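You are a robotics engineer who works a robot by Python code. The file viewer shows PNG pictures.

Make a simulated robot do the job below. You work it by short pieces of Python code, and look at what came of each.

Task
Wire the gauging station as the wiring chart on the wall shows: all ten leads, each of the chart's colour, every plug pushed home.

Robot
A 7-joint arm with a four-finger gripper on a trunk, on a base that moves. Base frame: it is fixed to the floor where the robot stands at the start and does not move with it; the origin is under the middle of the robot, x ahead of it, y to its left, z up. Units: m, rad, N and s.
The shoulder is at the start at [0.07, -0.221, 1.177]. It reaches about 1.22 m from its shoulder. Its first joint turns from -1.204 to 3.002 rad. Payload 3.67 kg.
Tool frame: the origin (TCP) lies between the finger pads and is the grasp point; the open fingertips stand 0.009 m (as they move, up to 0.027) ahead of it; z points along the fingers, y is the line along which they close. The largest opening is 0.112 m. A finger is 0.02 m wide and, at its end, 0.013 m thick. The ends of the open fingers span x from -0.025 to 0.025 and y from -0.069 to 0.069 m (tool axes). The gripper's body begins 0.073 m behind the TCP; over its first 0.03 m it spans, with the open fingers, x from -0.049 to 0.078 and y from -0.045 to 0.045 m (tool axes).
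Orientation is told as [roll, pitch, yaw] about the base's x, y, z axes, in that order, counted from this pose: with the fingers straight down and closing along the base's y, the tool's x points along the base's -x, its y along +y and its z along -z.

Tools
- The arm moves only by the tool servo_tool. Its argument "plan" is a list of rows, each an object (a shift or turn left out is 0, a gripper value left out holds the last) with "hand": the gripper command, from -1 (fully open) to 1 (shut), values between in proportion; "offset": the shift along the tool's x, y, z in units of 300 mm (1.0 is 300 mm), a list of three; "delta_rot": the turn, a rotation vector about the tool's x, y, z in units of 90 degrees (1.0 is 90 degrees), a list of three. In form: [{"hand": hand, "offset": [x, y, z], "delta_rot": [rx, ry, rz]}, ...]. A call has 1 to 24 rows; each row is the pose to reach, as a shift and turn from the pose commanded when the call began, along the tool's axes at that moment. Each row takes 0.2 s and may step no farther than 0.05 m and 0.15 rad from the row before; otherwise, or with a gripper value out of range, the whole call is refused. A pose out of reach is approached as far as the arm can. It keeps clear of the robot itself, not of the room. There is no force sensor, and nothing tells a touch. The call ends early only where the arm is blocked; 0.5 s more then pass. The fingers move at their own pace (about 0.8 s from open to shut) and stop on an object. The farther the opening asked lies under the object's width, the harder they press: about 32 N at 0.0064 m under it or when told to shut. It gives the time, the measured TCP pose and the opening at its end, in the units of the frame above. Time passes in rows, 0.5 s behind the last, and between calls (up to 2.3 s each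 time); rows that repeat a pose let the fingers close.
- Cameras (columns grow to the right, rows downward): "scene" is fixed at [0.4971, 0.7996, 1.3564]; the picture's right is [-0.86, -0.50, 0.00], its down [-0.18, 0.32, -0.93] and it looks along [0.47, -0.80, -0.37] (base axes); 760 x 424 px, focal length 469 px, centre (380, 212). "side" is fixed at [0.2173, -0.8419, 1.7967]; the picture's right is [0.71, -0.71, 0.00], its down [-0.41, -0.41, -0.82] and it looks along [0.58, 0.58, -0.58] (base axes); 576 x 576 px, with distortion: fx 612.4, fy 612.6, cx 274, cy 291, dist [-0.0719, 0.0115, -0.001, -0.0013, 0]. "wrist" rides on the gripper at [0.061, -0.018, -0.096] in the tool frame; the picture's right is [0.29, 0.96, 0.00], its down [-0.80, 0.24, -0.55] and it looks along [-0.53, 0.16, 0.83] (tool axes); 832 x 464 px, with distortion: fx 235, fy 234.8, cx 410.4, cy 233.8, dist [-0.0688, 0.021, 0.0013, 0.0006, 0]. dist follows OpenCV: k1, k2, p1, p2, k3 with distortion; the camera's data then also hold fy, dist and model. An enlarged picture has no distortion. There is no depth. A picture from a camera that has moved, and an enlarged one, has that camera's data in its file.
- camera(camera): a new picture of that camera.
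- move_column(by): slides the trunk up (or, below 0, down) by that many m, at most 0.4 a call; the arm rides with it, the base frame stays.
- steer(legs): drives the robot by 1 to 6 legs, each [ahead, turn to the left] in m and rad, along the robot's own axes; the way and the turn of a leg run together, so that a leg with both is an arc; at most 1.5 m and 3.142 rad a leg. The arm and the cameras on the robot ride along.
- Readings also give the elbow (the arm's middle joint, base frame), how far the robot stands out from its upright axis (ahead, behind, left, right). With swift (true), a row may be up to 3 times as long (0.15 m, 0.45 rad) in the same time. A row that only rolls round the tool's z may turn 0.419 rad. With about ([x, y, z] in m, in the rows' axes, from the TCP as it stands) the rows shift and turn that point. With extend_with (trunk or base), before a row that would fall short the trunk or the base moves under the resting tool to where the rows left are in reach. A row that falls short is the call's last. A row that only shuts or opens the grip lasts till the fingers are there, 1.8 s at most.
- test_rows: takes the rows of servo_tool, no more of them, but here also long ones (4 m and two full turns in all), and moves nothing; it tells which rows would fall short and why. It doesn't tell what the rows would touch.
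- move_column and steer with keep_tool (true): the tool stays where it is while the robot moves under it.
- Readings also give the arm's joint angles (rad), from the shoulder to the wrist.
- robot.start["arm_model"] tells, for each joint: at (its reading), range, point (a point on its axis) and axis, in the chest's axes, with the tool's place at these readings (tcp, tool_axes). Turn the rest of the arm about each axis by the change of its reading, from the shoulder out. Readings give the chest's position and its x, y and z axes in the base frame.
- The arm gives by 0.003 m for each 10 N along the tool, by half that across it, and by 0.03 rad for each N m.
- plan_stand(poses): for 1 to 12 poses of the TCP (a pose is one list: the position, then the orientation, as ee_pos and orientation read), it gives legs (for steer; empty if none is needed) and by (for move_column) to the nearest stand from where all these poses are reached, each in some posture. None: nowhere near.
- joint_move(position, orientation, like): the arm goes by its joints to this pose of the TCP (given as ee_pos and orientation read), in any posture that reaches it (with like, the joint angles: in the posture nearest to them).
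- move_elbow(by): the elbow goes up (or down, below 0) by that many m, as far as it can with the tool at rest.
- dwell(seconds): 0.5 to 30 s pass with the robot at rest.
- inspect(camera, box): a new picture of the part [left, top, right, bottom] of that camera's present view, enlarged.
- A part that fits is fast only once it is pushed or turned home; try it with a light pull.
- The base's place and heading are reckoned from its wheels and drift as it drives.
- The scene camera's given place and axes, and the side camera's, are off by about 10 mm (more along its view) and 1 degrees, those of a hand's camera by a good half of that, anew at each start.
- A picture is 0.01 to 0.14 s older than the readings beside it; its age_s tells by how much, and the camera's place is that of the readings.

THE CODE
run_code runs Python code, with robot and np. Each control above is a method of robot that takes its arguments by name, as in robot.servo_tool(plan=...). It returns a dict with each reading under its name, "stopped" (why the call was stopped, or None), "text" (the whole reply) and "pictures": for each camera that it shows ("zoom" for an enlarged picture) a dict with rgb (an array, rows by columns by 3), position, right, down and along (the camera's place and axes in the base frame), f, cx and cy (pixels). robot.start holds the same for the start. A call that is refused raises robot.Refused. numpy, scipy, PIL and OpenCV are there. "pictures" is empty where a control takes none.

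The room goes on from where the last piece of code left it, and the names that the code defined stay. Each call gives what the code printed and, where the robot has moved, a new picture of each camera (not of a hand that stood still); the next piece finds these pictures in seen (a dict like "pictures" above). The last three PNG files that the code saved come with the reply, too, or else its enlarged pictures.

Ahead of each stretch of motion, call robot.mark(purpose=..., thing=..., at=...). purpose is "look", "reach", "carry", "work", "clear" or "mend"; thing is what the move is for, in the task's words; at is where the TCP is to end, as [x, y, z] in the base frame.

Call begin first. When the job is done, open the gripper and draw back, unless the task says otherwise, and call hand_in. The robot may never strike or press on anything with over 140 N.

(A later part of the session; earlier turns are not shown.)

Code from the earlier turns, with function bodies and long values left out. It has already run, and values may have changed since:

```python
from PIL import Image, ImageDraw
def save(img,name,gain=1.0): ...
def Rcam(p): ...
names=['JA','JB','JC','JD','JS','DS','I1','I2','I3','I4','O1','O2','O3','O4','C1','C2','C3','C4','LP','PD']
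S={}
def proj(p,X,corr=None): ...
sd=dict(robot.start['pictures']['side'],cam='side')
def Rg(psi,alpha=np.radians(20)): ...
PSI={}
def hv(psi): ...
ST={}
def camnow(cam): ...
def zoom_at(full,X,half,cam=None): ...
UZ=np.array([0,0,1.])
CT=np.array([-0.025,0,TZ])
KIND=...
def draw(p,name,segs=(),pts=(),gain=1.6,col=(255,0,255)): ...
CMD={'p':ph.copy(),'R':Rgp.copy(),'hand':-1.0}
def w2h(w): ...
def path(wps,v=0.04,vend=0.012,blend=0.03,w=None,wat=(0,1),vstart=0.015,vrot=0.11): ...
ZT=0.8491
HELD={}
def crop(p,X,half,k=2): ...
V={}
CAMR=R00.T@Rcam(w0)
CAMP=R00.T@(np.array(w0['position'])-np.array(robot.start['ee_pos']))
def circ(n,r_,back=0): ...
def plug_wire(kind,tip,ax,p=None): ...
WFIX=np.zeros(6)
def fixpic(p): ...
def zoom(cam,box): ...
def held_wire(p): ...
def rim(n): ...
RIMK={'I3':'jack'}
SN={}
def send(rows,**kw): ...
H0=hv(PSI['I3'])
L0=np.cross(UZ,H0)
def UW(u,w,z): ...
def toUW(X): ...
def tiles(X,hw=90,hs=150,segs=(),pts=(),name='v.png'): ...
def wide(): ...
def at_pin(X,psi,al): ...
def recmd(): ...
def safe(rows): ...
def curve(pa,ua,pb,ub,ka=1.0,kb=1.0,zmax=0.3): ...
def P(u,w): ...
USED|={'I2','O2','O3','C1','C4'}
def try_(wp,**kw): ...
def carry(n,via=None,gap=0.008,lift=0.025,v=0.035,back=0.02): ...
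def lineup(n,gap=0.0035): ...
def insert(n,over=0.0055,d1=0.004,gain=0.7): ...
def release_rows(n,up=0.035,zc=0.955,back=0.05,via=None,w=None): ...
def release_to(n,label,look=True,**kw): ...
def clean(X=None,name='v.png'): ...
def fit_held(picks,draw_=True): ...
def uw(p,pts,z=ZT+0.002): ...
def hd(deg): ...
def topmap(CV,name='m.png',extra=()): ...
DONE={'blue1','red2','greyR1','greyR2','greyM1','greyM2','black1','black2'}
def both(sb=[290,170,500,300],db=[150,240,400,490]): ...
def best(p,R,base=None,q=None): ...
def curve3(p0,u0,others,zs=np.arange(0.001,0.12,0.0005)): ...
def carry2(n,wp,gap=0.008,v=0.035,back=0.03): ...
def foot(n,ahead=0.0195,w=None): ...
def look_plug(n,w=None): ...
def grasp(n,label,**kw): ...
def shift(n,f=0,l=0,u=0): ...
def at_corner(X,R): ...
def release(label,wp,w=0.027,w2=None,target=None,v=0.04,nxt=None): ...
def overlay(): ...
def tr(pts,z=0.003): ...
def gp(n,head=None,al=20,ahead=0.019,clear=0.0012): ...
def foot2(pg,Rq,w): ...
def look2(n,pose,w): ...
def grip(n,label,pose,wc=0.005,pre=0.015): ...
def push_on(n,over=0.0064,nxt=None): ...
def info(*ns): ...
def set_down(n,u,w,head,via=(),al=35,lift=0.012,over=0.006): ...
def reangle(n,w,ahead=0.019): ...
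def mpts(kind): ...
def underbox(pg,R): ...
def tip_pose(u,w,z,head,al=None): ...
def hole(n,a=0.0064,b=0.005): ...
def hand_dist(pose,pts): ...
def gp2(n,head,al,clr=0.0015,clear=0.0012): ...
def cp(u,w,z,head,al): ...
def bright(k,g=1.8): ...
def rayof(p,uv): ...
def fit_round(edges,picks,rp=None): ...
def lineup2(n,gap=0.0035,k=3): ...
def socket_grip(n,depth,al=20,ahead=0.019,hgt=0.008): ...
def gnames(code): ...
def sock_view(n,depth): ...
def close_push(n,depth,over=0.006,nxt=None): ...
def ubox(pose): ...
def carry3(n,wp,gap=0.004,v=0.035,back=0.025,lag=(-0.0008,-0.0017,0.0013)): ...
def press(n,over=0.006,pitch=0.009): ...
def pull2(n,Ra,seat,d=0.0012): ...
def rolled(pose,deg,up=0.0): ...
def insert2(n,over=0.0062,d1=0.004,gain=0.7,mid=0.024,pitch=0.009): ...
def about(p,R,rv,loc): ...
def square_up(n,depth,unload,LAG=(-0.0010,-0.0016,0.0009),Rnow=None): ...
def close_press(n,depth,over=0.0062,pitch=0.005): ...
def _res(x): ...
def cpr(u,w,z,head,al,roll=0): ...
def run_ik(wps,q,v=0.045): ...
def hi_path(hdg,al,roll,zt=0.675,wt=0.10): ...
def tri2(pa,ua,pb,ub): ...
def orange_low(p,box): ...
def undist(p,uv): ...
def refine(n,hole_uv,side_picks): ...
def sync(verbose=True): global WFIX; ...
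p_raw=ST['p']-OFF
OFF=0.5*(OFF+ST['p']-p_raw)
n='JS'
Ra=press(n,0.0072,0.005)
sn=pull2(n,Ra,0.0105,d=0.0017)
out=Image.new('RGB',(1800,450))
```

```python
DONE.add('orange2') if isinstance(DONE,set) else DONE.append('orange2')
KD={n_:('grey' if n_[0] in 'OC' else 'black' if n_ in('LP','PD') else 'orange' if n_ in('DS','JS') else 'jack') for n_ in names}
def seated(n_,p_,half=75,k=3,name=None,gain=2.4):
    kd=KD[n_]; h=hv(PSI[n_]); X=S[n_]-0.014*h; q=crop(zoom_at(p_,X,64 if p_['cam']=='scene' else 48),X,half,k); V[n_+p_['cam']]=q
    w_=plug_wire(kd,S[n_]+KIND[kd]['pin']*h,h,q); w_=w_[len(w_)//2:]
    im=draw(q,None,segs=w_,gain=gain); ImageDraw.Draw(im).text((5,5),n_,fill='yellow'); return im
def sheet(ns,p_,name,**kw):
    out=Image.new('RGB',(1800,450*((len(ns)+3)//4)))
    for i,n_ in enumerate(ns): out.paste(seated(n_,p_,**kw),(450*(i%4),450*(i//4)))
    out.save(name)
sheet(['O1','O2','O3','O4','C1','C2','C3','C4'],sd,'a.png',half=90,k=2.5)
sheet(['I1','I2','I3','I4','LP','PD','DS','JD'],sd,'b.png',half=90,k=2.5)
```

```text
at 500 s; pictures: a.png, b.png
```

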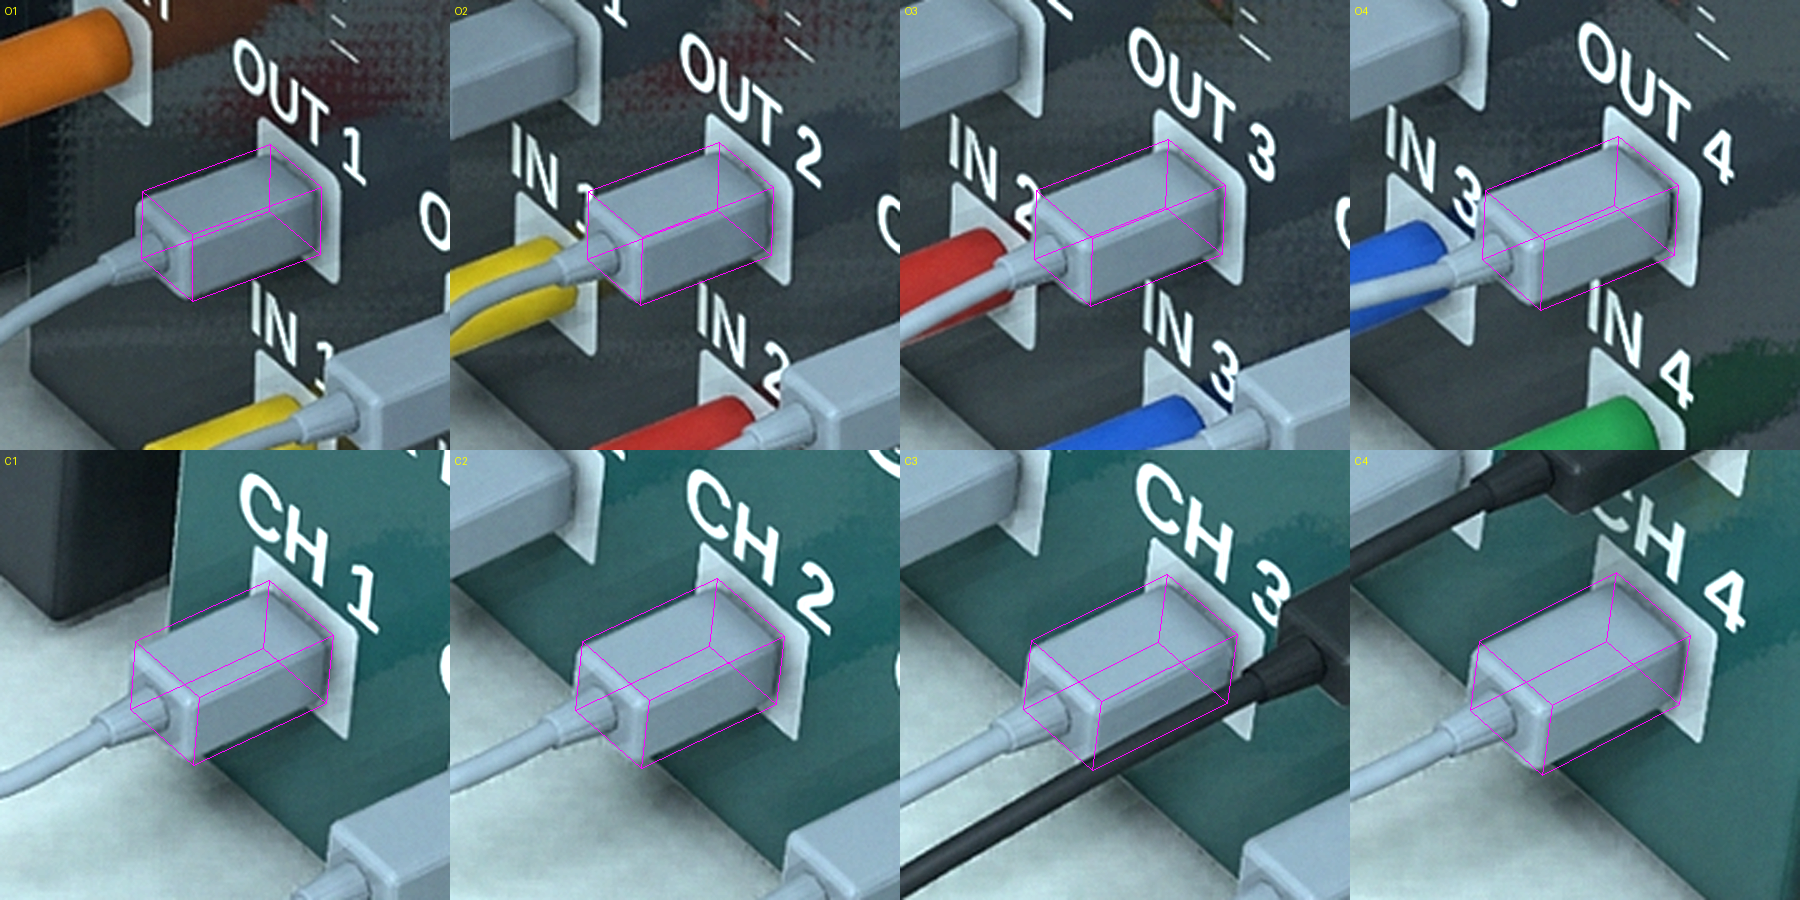

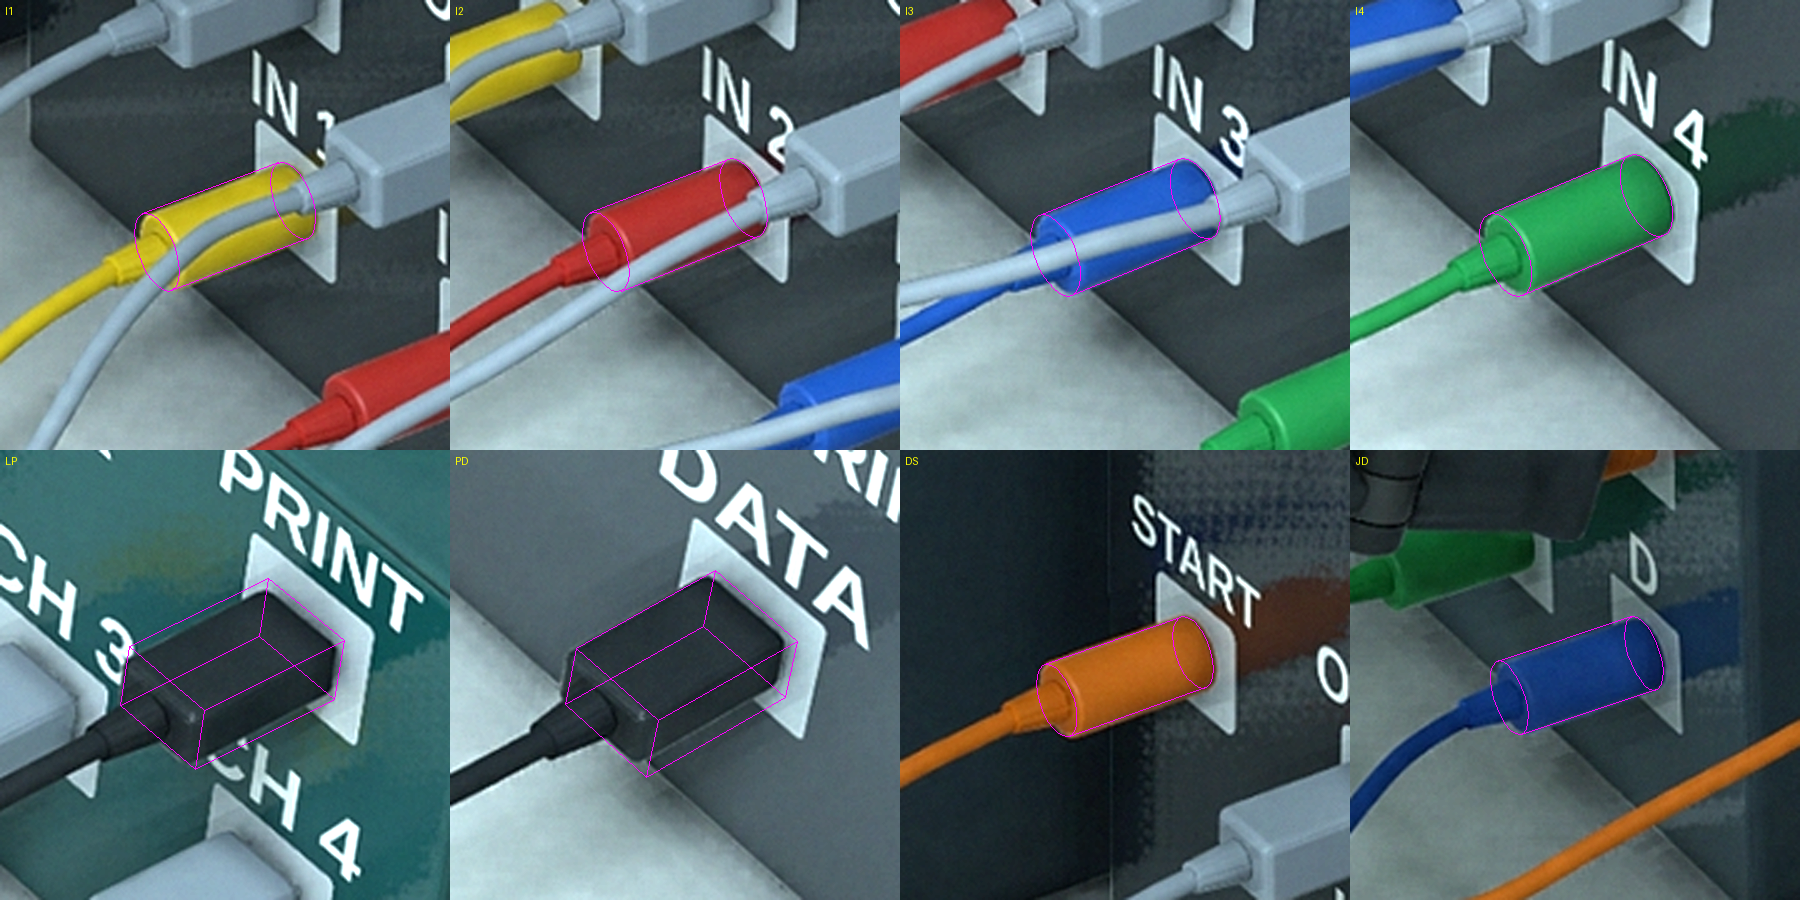

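```python
def cam_pose(u,w,z,head,al):
    R=Rg(hd(head),np.radians(al)); return UW(u,w,ZT+z)-R@CAMP,R
print(CAMP)
for nm,uv in(('logger top front',None),): pass
D_=zoom('side',[300,270,480,450]); 
tops=[[UW(-0.175,0,ZT+z),UW(0.035,0,ZT+z)] for z in(0.12,)]+[[UW(0.06,0,ZT),UW(0.06,0,ZT+0.27)]]
draw(D_,'b.png',segs=tops,gain=1.9)
for hdg,al in((0,85),(10,85),(-10,80),(0,78)):
    pe,Re=cam_pose(-0.035,0.012,0.215,hdg,al)
    wp=[cp(0.39,0.14,0.17,0,30),cp(0.15,0.17,0.19,hdg*0.6,58),(pe-0.04*H0+0.02*UZ+0.02*L0,Re),(pe,Re)]
    hh=CMD['R'][:,2]*[1,1,0]; hh/=np.linalg.norm(hh); print(hdg,al,toUW(pe+Re@CT)-[0,0,ZT])
    rows=try_([(CMD['p']-0.035*hh+0.018*UZ,CMD['R'])]+wp,v=0.045,vend=0.01,blend=0.02)
```

```text
[ 0.0611 -0.0193 -0.0958]
0 85 [-0.0543  0.0871  0.0857]
20 (array([1.92, 1.31, 0.71, 1.46, 1.66, 1.01, 0.87]), array([0.6 , 0.  , 1.36]), np.float64(0.0)) every row is in reach
10 85 [-0.0671  0.0826  0.0857]
20 (array([1.95, 1.31, 0.66, 1.44, 1.69, 0.99, 0.66]), array([0.59, 0.  , 1.36]), np.float64(0.0)) every row is in reach
-10 80 [-0.043   0.078   0.0796]
20 (array([1.89, 1.31, 0.74, 1.49, 1.53, 0.98, 1.14]), array([0.61, 0.  , 1.36]), np.float64(0.0)) every row is in reach
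0 78 [-0.0543  0.0708  0.0775]
20 (array([1.93, 1.32, 0.69, 1.49, 1.52, 0.92, 0.97]), array([0.6 , 0.  , 1.36]), np.float64(0.0)) every row is in reach
at 500 s; pictures: scene, wrist, side, b.png
```

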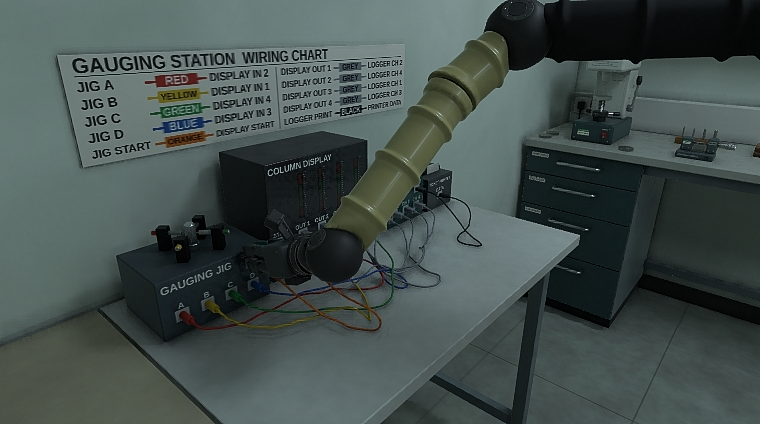

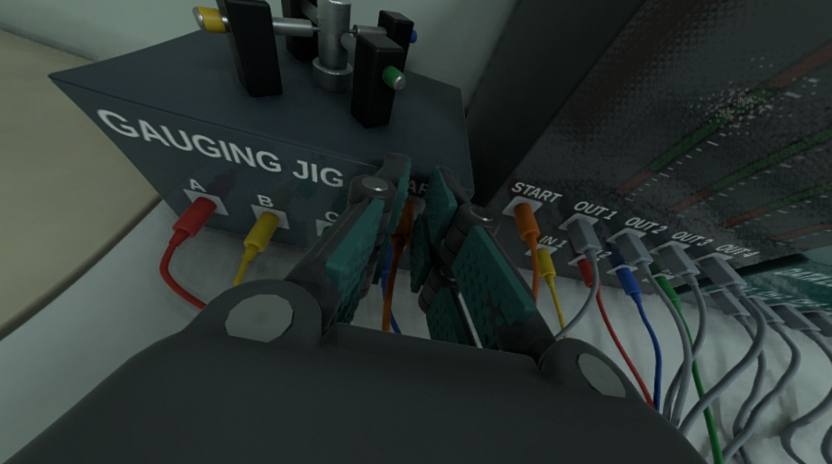

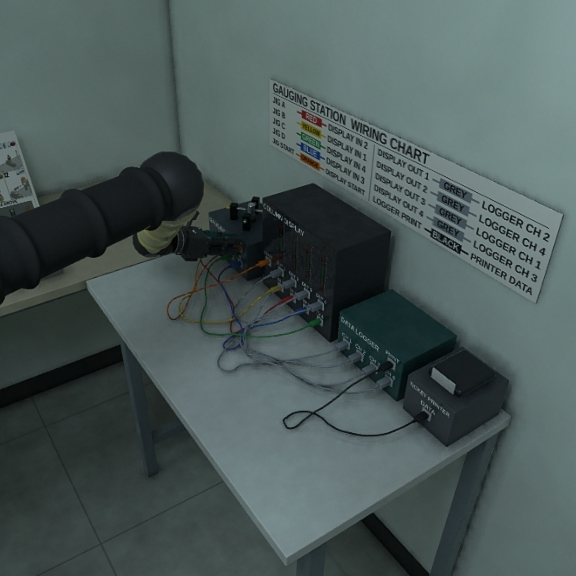

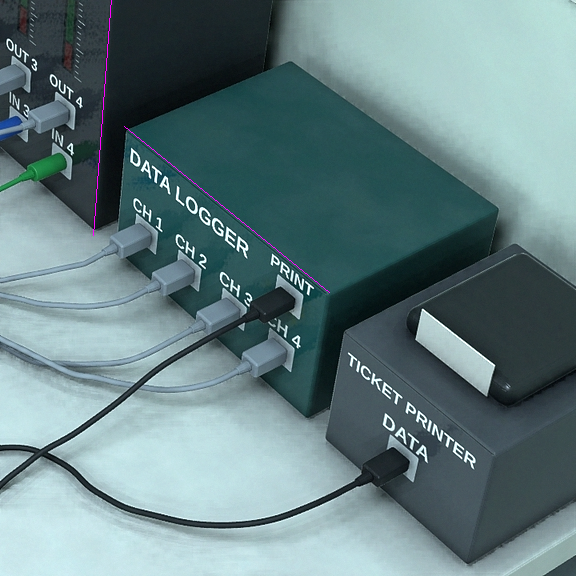

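```python
import inspect as _i
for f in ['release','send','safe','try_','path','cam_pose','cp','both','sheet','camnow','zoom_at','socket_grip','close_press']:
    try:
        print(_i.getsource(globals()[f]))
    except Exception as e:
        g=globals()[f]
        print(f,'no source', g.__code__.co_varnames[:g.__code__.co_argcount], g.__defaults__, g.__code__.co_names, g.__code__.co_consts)
print(CMD)
print({k:ST[k] for k in ST if k not in ('pictures','text')})
print(HELD)
```

```text
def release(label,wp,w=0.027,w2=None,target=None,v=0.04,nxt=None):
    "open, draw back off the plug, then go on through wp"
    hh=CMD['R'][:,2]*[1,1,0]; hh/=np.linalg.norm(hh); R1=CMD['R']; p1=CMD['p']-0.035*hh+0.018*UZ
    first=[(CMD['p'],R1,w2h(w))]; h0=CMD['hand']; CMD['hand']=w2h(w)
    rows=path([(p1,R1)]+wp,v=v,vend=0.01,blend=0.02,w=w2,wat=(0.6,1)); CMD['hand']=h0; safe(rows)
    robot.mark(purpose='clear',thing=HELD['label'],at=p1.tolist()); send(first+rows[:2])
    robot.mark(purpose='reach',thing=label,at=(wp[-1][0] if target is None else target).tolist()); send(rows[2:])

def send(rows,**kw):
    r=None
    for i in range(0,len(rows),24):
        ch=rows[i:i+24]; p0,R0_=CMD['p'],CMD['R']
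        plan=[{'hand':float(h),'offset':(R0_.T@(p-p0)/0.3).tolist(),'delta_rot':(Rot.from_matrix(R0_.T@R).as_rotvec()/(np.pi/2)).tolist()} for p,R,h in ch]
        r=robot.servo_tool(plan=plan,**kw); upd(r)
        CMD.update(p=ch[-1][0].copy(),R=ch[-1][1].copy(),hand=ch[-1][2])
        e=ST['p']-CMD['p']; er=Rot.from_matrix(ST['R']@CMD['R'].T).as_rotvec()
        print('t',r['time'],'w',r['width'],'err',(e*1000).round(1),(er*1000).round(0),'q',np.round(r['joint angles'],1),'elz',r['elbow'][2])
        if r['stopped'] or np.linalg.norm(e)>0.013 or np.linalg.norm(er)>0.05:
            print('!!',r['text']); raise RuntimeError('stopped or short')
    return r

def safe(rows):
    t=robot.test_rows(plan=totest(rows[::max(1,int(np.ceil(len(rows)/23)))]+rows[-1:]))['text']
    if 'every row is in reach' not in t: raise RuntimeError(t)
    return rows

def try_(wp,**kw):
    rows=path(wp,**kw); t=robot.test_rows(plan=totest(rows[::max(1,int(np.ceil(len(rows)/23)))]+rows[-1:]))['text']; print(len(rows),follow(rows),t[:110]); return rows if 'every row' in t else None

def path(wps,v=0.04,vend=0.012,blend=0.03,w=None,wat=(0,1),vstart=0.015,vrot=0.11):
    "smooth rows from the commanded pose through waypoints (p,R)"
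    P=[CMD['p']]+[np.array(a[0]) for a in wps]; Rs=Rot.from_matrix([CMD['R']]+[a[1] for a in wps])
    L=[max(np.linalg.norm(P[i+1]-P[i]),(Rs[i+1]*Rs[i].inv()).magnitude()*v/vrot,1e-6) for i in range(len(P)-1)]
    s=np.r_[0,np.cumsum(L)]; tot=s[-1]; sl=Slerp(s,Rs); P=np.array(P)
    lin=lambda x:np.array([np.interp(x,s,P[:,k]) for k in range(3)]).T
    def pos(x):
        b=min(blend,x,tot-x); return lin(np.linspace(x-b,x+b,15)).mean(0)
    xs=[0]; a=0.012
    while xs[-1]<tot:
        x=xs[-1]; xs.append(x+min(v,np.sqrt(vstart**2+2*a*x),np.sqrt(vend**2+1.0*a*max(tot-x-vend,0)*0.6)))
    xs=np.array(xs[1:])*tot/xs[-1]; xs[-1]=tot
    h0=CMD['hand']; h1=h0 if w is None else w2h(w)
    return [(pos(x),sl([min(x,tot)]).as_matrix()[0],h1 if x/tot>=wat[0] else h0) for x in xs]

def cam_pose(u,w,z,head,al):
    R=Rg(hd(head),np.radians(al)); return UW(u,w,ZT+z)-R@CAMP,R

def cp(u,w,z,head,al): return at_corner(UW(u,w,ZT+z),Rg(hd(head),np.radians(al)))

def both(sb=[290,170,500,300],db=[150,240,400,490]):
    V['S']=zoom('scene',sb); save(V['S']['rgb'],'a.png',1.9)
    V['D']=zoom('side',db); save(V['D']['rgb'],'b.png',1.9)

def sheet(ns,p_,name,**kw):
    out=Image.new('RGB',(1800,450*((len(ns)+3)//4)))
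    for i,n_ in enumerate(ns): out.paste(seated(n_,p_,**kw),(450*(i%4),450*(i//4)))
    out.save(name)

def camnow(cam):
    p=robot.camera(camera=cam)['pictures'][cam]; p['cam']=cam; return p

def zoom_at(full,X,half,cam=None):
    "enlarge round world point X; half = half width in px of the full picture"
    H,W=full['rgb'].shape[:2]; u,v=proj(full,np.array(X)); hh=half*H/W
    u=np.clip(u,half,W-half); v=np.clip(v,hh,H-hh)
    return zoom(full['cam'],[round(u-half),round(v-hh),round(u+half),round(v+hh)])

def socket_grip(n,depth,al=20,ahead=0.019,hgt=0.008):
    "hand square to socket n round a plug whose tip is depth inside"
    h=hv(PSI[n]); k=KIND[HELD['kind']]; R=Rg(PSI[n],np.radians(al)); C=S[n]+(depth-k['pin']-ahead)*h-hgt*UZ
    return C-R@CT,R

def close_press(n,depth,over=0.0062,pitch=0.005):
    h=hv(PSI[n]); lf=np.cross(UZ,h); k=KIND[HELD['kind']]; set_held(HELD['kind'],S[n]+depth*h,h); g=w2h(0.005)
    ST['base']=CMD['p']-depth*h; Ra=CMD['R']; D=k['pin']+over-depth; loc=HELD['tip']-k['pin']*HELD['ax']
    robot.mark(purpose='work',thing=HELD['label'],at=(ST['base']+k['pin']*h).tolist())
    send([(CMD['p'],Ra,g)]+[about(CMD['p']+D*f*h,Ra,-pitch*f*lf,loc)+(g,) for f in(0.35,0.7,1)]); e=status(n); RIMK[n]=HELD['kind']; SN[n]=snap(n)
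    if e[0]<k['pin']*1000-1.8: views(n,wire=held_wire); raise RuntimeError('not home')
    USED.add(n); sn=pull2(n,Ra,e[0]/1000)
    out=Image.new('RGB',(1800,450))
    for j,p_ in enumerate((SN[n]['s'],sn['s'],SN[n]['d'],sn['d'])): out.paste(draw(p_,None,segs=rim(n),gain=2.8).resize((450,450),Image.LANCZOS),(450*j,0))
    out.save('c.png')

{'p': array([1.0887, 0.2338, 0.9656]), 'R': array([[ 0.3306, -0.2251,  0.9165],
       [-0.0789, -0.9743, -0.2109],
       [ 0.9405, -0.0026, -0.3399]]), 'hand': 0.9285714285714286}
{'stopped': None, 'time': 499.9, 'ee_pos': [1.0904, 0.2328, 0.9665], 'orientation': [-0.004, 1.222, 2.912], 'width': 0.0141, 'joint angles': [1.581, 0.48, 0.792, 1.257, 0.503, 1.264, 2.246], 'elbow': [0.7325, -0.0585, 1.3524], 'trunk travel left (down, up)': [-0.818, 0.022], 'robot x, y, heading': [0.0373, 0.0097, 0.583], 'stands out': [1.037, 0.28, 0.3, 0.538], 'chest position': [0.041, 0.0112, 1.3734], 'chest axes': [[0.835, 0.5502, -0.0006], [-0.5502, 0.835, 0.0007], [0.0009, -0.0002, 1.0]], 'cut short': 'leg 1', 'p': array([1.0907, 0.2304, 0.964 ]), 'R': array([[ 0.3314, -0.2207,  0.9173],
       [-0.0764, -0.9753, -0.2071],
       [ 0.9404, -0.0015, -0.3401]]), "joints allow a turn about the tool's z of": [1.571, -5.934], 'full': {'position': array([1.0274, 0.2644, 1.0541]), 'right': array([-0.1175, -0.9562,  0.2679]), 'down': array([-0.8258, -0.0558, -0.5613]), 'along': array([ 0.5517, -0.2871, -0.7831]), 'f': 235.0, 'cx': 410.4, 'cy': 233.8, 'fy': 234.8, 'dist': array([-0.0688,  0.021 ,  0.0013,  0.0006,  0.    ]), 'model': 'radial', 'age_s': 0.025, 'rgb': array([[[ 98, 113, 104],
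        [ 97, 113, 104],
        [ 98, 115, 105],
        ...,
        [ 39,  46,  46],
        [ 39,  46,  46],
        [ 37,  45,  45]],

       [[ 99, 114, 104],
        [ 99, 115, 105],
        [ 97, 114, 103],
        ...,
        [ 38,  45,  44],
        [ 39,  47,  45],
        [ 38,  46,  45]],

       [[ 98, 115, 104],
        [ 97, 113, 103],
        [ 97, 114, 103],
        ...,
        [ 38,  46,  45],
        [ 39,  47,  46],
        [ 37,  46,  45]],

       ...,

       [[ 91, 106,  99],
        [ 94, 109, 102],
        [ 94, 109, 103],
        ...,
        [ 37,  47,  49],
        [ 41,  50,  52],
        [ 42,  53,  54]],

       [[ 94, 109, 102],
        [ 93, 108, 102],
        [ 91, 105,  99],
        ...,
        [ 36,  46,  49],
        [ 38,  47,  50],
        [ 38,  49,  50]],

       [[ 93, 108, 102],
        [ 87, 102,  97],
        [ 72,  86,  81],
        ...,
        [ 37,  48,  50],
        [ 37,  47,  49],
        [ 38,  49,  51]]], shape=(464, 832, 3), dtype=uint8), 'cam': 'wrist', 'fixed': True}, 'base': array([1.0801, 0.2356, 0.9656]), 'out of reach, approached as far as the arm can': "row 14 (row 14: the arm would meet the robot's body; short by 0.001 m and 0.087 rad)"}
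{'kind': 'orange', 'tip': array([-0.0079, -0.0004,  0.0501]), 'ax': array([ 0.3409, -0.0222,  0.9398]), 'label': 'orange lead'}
at 500 s; pictures: none, as the robot has not moved
```

```python
for n in S: 
    print(n, np.round(toUW(S[n]),4), round(S[n][2]-ZT,4), round(float(PSI[n]),3))
sd=camnow('side'); sc=camnow('scene')
save(sd['rgb'],'a.png',1.8); save(sc['rgb'],'b.png',1.8)
pe,Re=cam_pose(-0.035,0.012,0.215,0,85); print(toUW(pe),pe[2]-ZT,Re.round(2),H0,L0)
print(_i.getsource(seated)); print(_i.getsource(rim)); print(KIND)
```

```text
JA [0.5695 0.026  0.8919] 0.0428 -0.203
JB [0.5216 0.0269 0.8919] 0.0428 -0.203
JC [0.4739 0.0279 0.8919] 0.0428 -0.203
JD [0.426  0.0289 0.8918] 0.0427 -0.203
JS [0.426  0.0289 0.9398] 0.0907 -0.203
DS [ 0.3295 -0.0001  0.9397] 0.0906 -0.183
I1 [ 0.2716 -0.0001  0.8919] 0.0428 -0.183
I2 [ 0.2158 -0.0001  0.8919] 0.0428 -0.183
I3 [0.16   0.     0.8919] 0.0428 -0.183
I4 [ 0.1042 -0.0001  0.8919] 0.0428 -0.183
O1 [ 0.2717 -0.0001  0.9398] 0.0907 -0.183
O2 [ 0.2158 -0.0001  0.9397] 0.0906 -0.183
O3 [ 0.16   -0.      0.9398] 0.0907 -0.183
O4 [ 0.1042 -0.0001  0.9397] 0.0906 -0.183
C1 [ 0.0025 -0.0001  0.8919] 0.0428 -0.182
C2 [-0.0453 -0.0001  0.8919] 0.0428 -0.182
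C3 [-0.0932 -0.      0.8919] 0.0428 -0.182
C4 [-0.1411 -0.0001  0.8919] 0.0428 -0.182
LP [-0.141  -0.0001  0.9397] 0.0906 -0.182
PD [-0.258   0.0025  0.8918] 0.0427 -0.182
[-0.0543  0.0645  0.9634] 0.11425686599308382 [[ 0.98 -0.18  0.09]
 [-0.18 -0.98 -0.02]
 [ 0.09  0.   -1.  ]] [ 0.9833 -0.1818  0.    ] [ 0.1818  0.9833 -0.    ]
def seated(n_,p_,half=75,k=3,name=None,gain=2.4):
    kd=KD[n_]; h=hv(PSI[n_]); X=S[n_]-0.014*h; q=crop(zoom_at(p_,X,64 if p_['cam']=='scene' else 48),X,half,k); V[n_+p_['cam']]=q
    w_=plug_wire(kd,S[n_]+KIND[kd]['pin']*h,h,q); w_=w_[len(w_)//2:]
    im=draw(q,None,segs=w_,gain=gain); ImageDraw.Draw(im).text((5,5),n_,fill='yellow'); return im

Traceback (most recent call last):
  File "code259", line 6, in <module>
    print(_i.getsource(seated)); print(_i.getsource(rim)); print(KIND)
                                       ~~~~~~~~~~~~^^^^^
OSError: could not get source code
at 500 s; pictures: a.png, b.png
```

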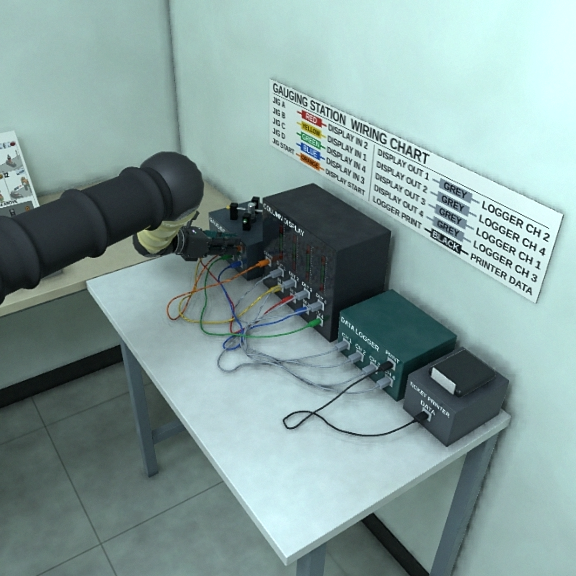

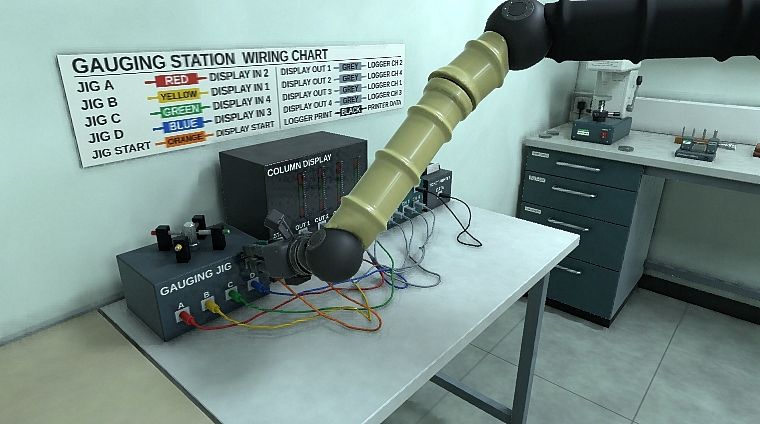

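```python
pe,Re=cam_pose(-0.035,0.012,0.22,0,85)
wp=[cp(0.39,0.14,0.17,0,30),cp(0.15,0.17,0.19,0,58),(pe-0.04*H0+0.02*UZ+0.02*L0,Re),(pe,Re)]
hh=CMD['R'][:,2]*[1,1,0]; hh/=np.linalg.norm(hh); R1=CMD['R']; p1=CMD['p']-0.035*hh+0.018*UZ
first=[(CMD['p'],R1,w2h(0.025))]; h0=CMD['hand']; CMD['hand']=w2h(0.025)
rows=path([(p1,R1)]+wp,v=0.04,vend=0.01,blend=0.02); CMD['hand']=h0; safe(rows)
print(len(rows))
robot.mark(purpose='clear',thing='orange lead',at=p1.tolist()); send(first+rows[:2])
robot.mark(purpose='look',thing='grey and black plugs',at=pe.tolist()); send(rows[2:])
```

```text
21
t 501.2 w 0.0248 err [ 1.5 -0.3 -1.1] [1. 2. 4.] q [1.6 0.5 0.8 1.4 0.5 1.3 2.3] elz 1.372
t 506.2 w 0.0248 err [0.4 1.9 2.5] [-2. -6.  4.] q [2.  1.3 0.7 1.5 1.6 1.1 0.9] elz 1.4018
at 506 s; pictures: scene, wrist, side
```

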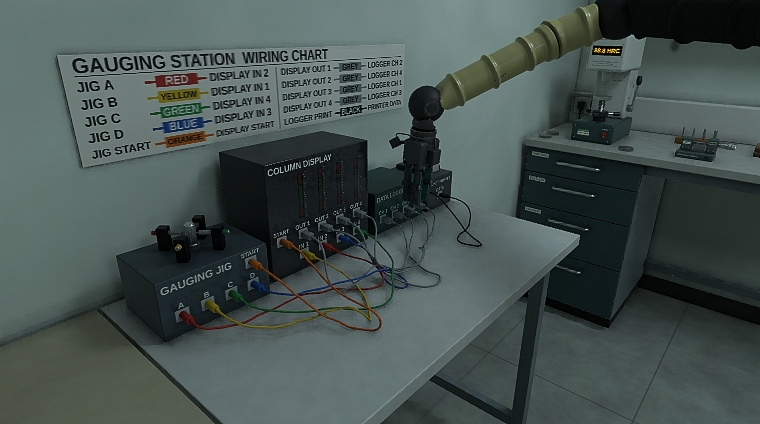

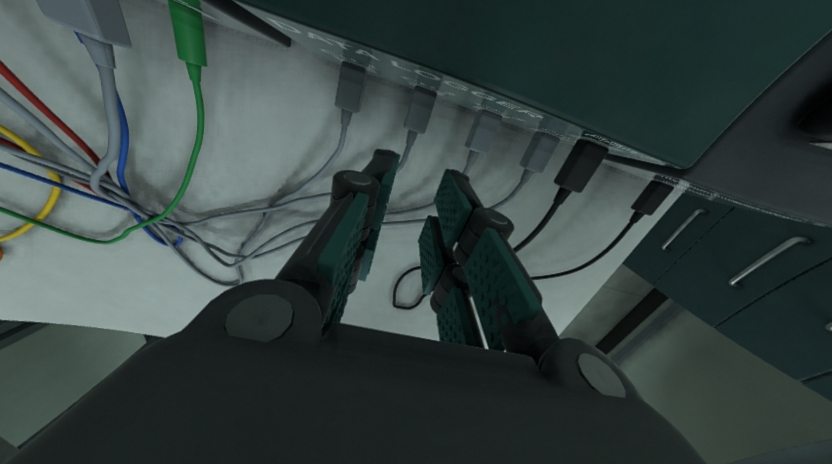

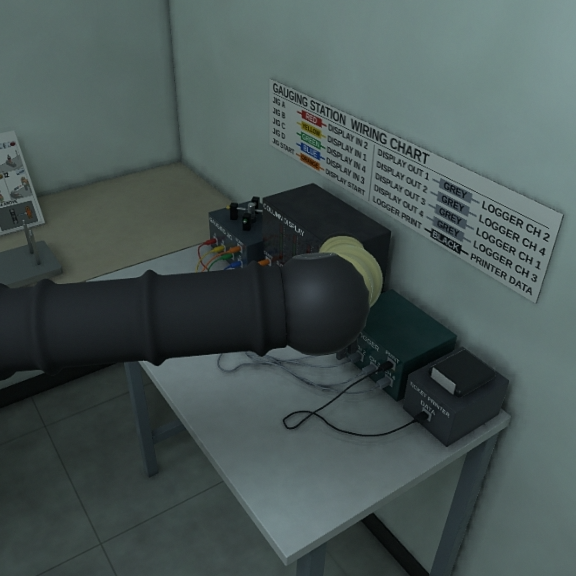

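```python
wf=camnow('wrist')
for n in ['O1','O2','O3','O4','C1','C2','C3','C4','LP','PD']:
    print(n, np.round(proj(wf,S[n]),1))
def tile(n,wf,half=70,px=110,gain=2.4):
    z=zoom_at(wf,S[n],half); u,v=proj(z,S[n]); 
    im=Image.fromarray(np.clip(z['rgb'].astype(float)*gain,0,255).astype(np.uint8)).crop((int(u-px),int(v-px*0.7),int(u+px),int(v+px*1.3))).resize((600,600),Image.LANCZOS)
    ImageDraw.Draw(im).text((5,5),n,fill='yellow'); return im
out=Image.new('RGB',(1800,1200))
for i,n in enumerate(['C1','C2','C3','C4','LP','PD']): out.paste(tile(n,wf),(600*(i%3),600*(i//3)))
out.save('a.png')
z=zoom('wrist',[0,0,240,134]); save(z['rgb'],'b.png',2)
```

```text
O1 [-16805.9  -8684.1]
O2 [-3419.9 -1972. ]
O3 [-571.1 -420.4]
O4 [ 39.8 -74.5]
C1 [353.7  65.4]
C2 [424.3  89.1]
C3 [489.3 112.5]
C4 [547.6 134.5]
LP [593.5 143. ]
PD [663.6 183.7]
at 506 s; pictures: a.png, b.png
```

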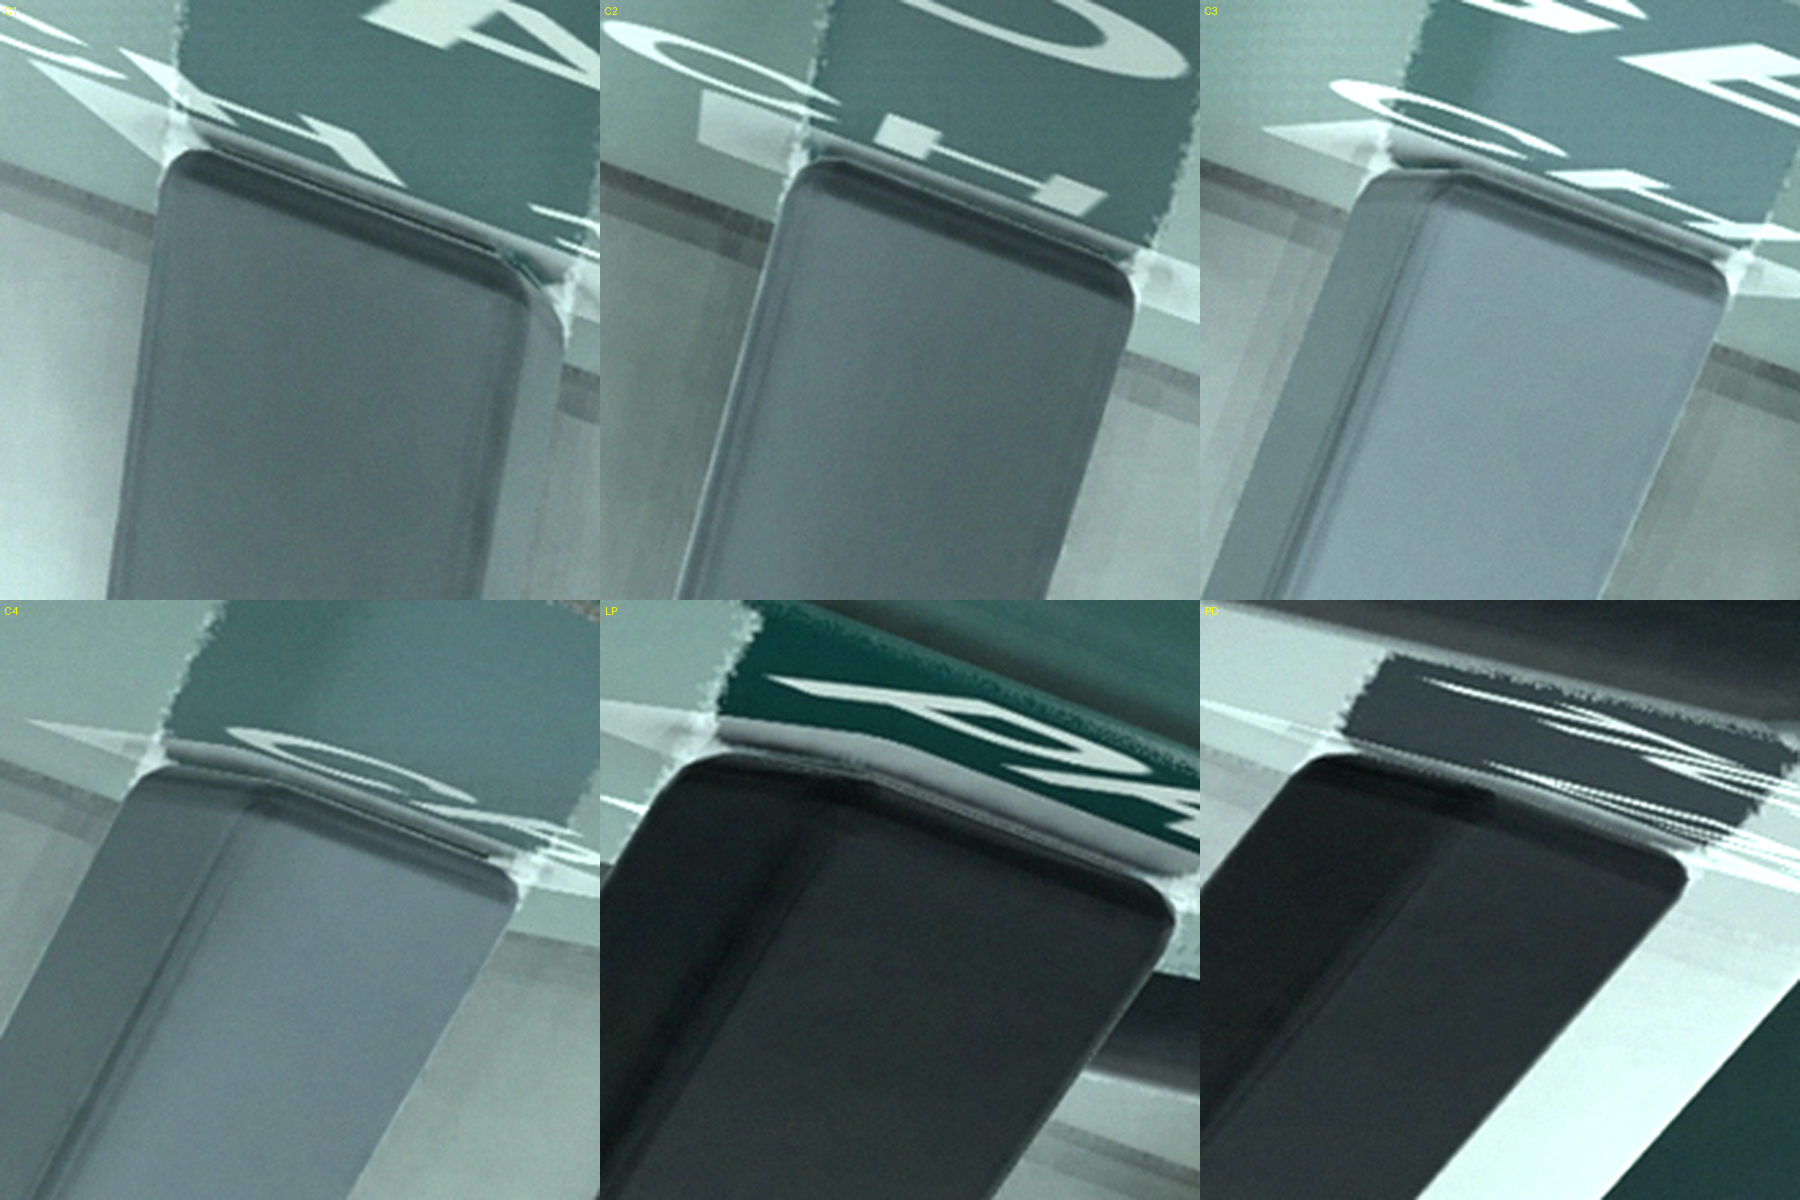

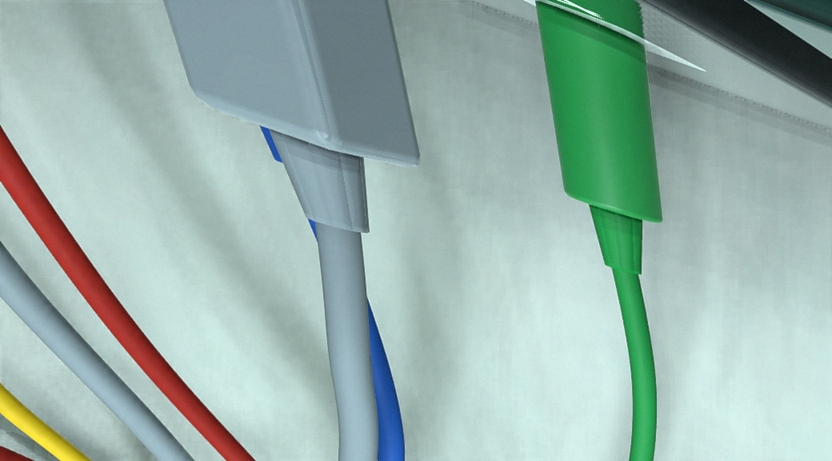

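```python
print(CAMP)
def simcam(p,R):
    d=dict(wf); Rn=ST['R']; d['position']=p+R@(Rn.T@(wf['position']-ST['p']))
    for k in('right','down','along'): d[k]=R@(Rn.T@wf[k])
    return d
print(toUW(wf['position']),wf['position'][2]-ZT)
for (u,w,z,h,a) in [(-0.035,0.015,0.24,-35,85),(-0.035,0.018,0.25,-45,85),(-0.02,0.018,0.25,-50,85),(-0.02,0.018,0.25,-60,88)]:
    p,R=cam_pose(u,w,z,h,a); d=simcam(p,R)
    print((u,w,z,h,a),np.round(toUW(p),3),round(p[2]-ZT,3),[np.round(proj(d,S[n])).tolist() for n in['O1','O2','O3','O4']])
    try_([(p,R)])
```

```text
[ 0.0611 -0.0193 -0.0958]
[-0.034   0.0122  1.072 ] 0.2229000000000001
(-0.035, 0.015, 0.24, -35, 85) [-0.021  0.069  0.988] 0.139 [[-21.0, 234.0], [54.0, 211.0], [121.0, 187.0], [187.0, 158.0]]
10 (array([1.98, 1.24, 0.65, 1.47, 1.68, 1.07, 1.54]), array([0.94, 0.  , 1.42]), np.float64(0.0001)) every row is in reach
(-0.035, 0.018, 0.25, -45, 85) [-0.012  0.069  0.998] 0.149 [[88.0, 276.0], [128.0, 250.0], [171.0, 220.0], [219.0, 185.0]]
12 (array([1.99, 1.22, 0.65, 1.46, 1.69, 1.09, 1.72]), array([0.92, 0.  , 1.42]), np.float64(0.0001)) every row is in reach
(-0.02, 0.018, 0.25, -50, 85) [0.008 0.067 0.998] 0.149 [[129.0, 288.0], [162.0, 260.0], [199.0, 228.0], [243.0, 189.0]]
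12 (array([1.98, 1.18, 0.66, 1.44, 1.72, 1.09, 1.81]), array([0.92, 0.  , 1.42]), np.float64(0.0001)) every row is in reach
(-0.02, 0.018, 0.25, -60, 88) [0.02  0.064 1.001] 0.152 [[191.0, 305.0], [212.0, 277.0], [237.0, 243.0], [269.0, 200.0]]
14 (array([1.96, 1.16, 0.66, 1.41, 1.81, 1.08, 1.94]), array([0.92, 0.  , 1.42]), np.float64(0.0001)) every row is in reach
at 506 s; pictures: scene, wrist, side
```

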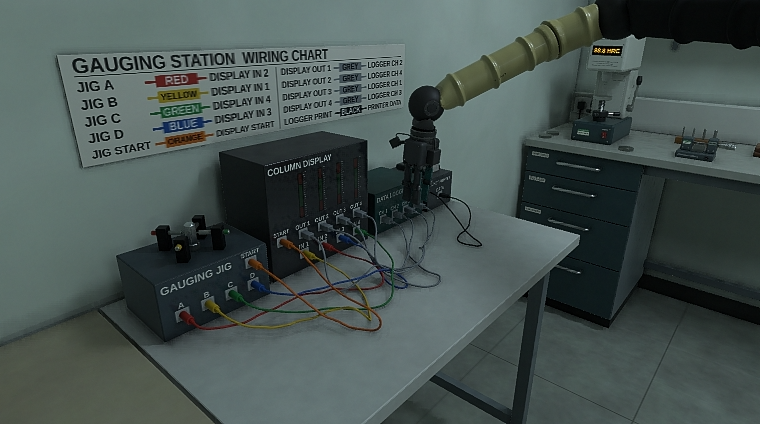

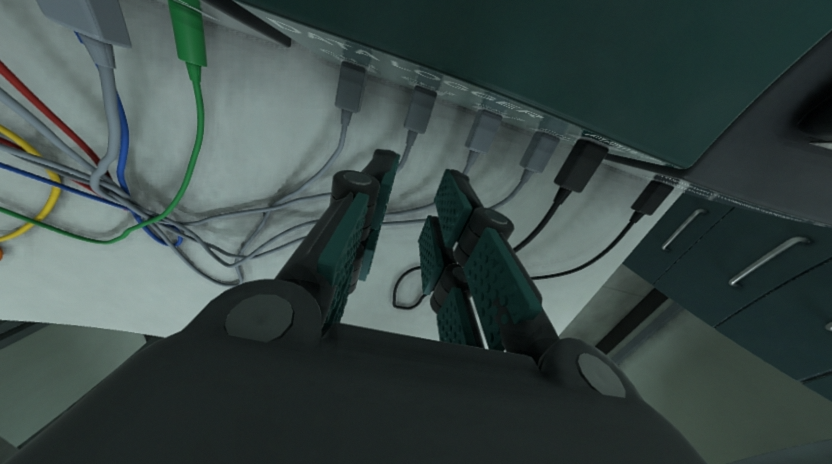

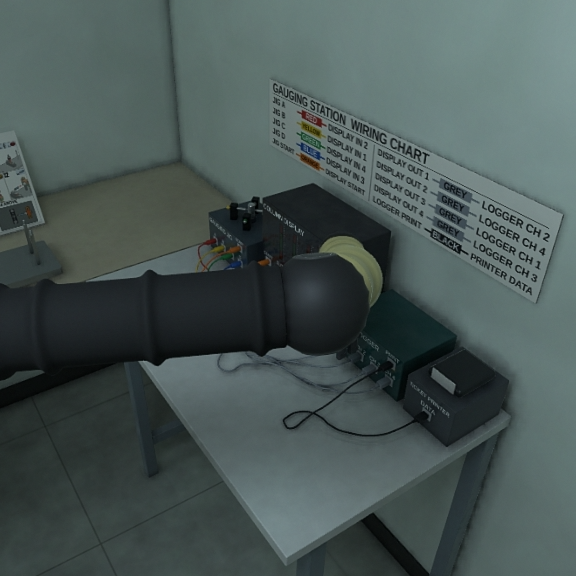

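```python
p,R=cam_pose(-0.035,0.016,0.25,-42,85)
rows=safe(path([(p,R)],v=0.04,vend=0.02,vrot=0.14))
robot.mark(purpose='look',thing='grey plugs in the display',at=p.tolist()); send(rows)
wf=camnow('wrist')
def tile(n,wf,half=70,px=110,gain=2.4):
    z=zoom_at(wf,S[n],half); u,v=proj(z,S[n]); 
    im=Image.fromarray(np.clip(z['rgb'].astype(float)*gain,0,255).astype(np.uint8)).crop((int(u-px),int(v-px),int(u+px),int(v+px))).resize((600,600),Image.LANCZOS)
    ImageDraw.Draw(im).text((5,5),n,fill='yellow'); return im
out=Image.new('RGB',(1800,1200))
for i,n in enumerate(['O1','O2','O3','O4','I4','C1']): out.paste(tile(n,wf,px=130,gain=2.0),(600*(i%3),600*(i//3)))
out.save('a.png')
```

```text
t 508.9 w 0.0248 err [ 3.3 -3.   0.6] [-1.  0.  4.] q [2.  1.2 0.7 1.5 1.7 1.1 1.7] elz 1.4249
at 509 s; pictures: scene, wrist, side, a.png
```

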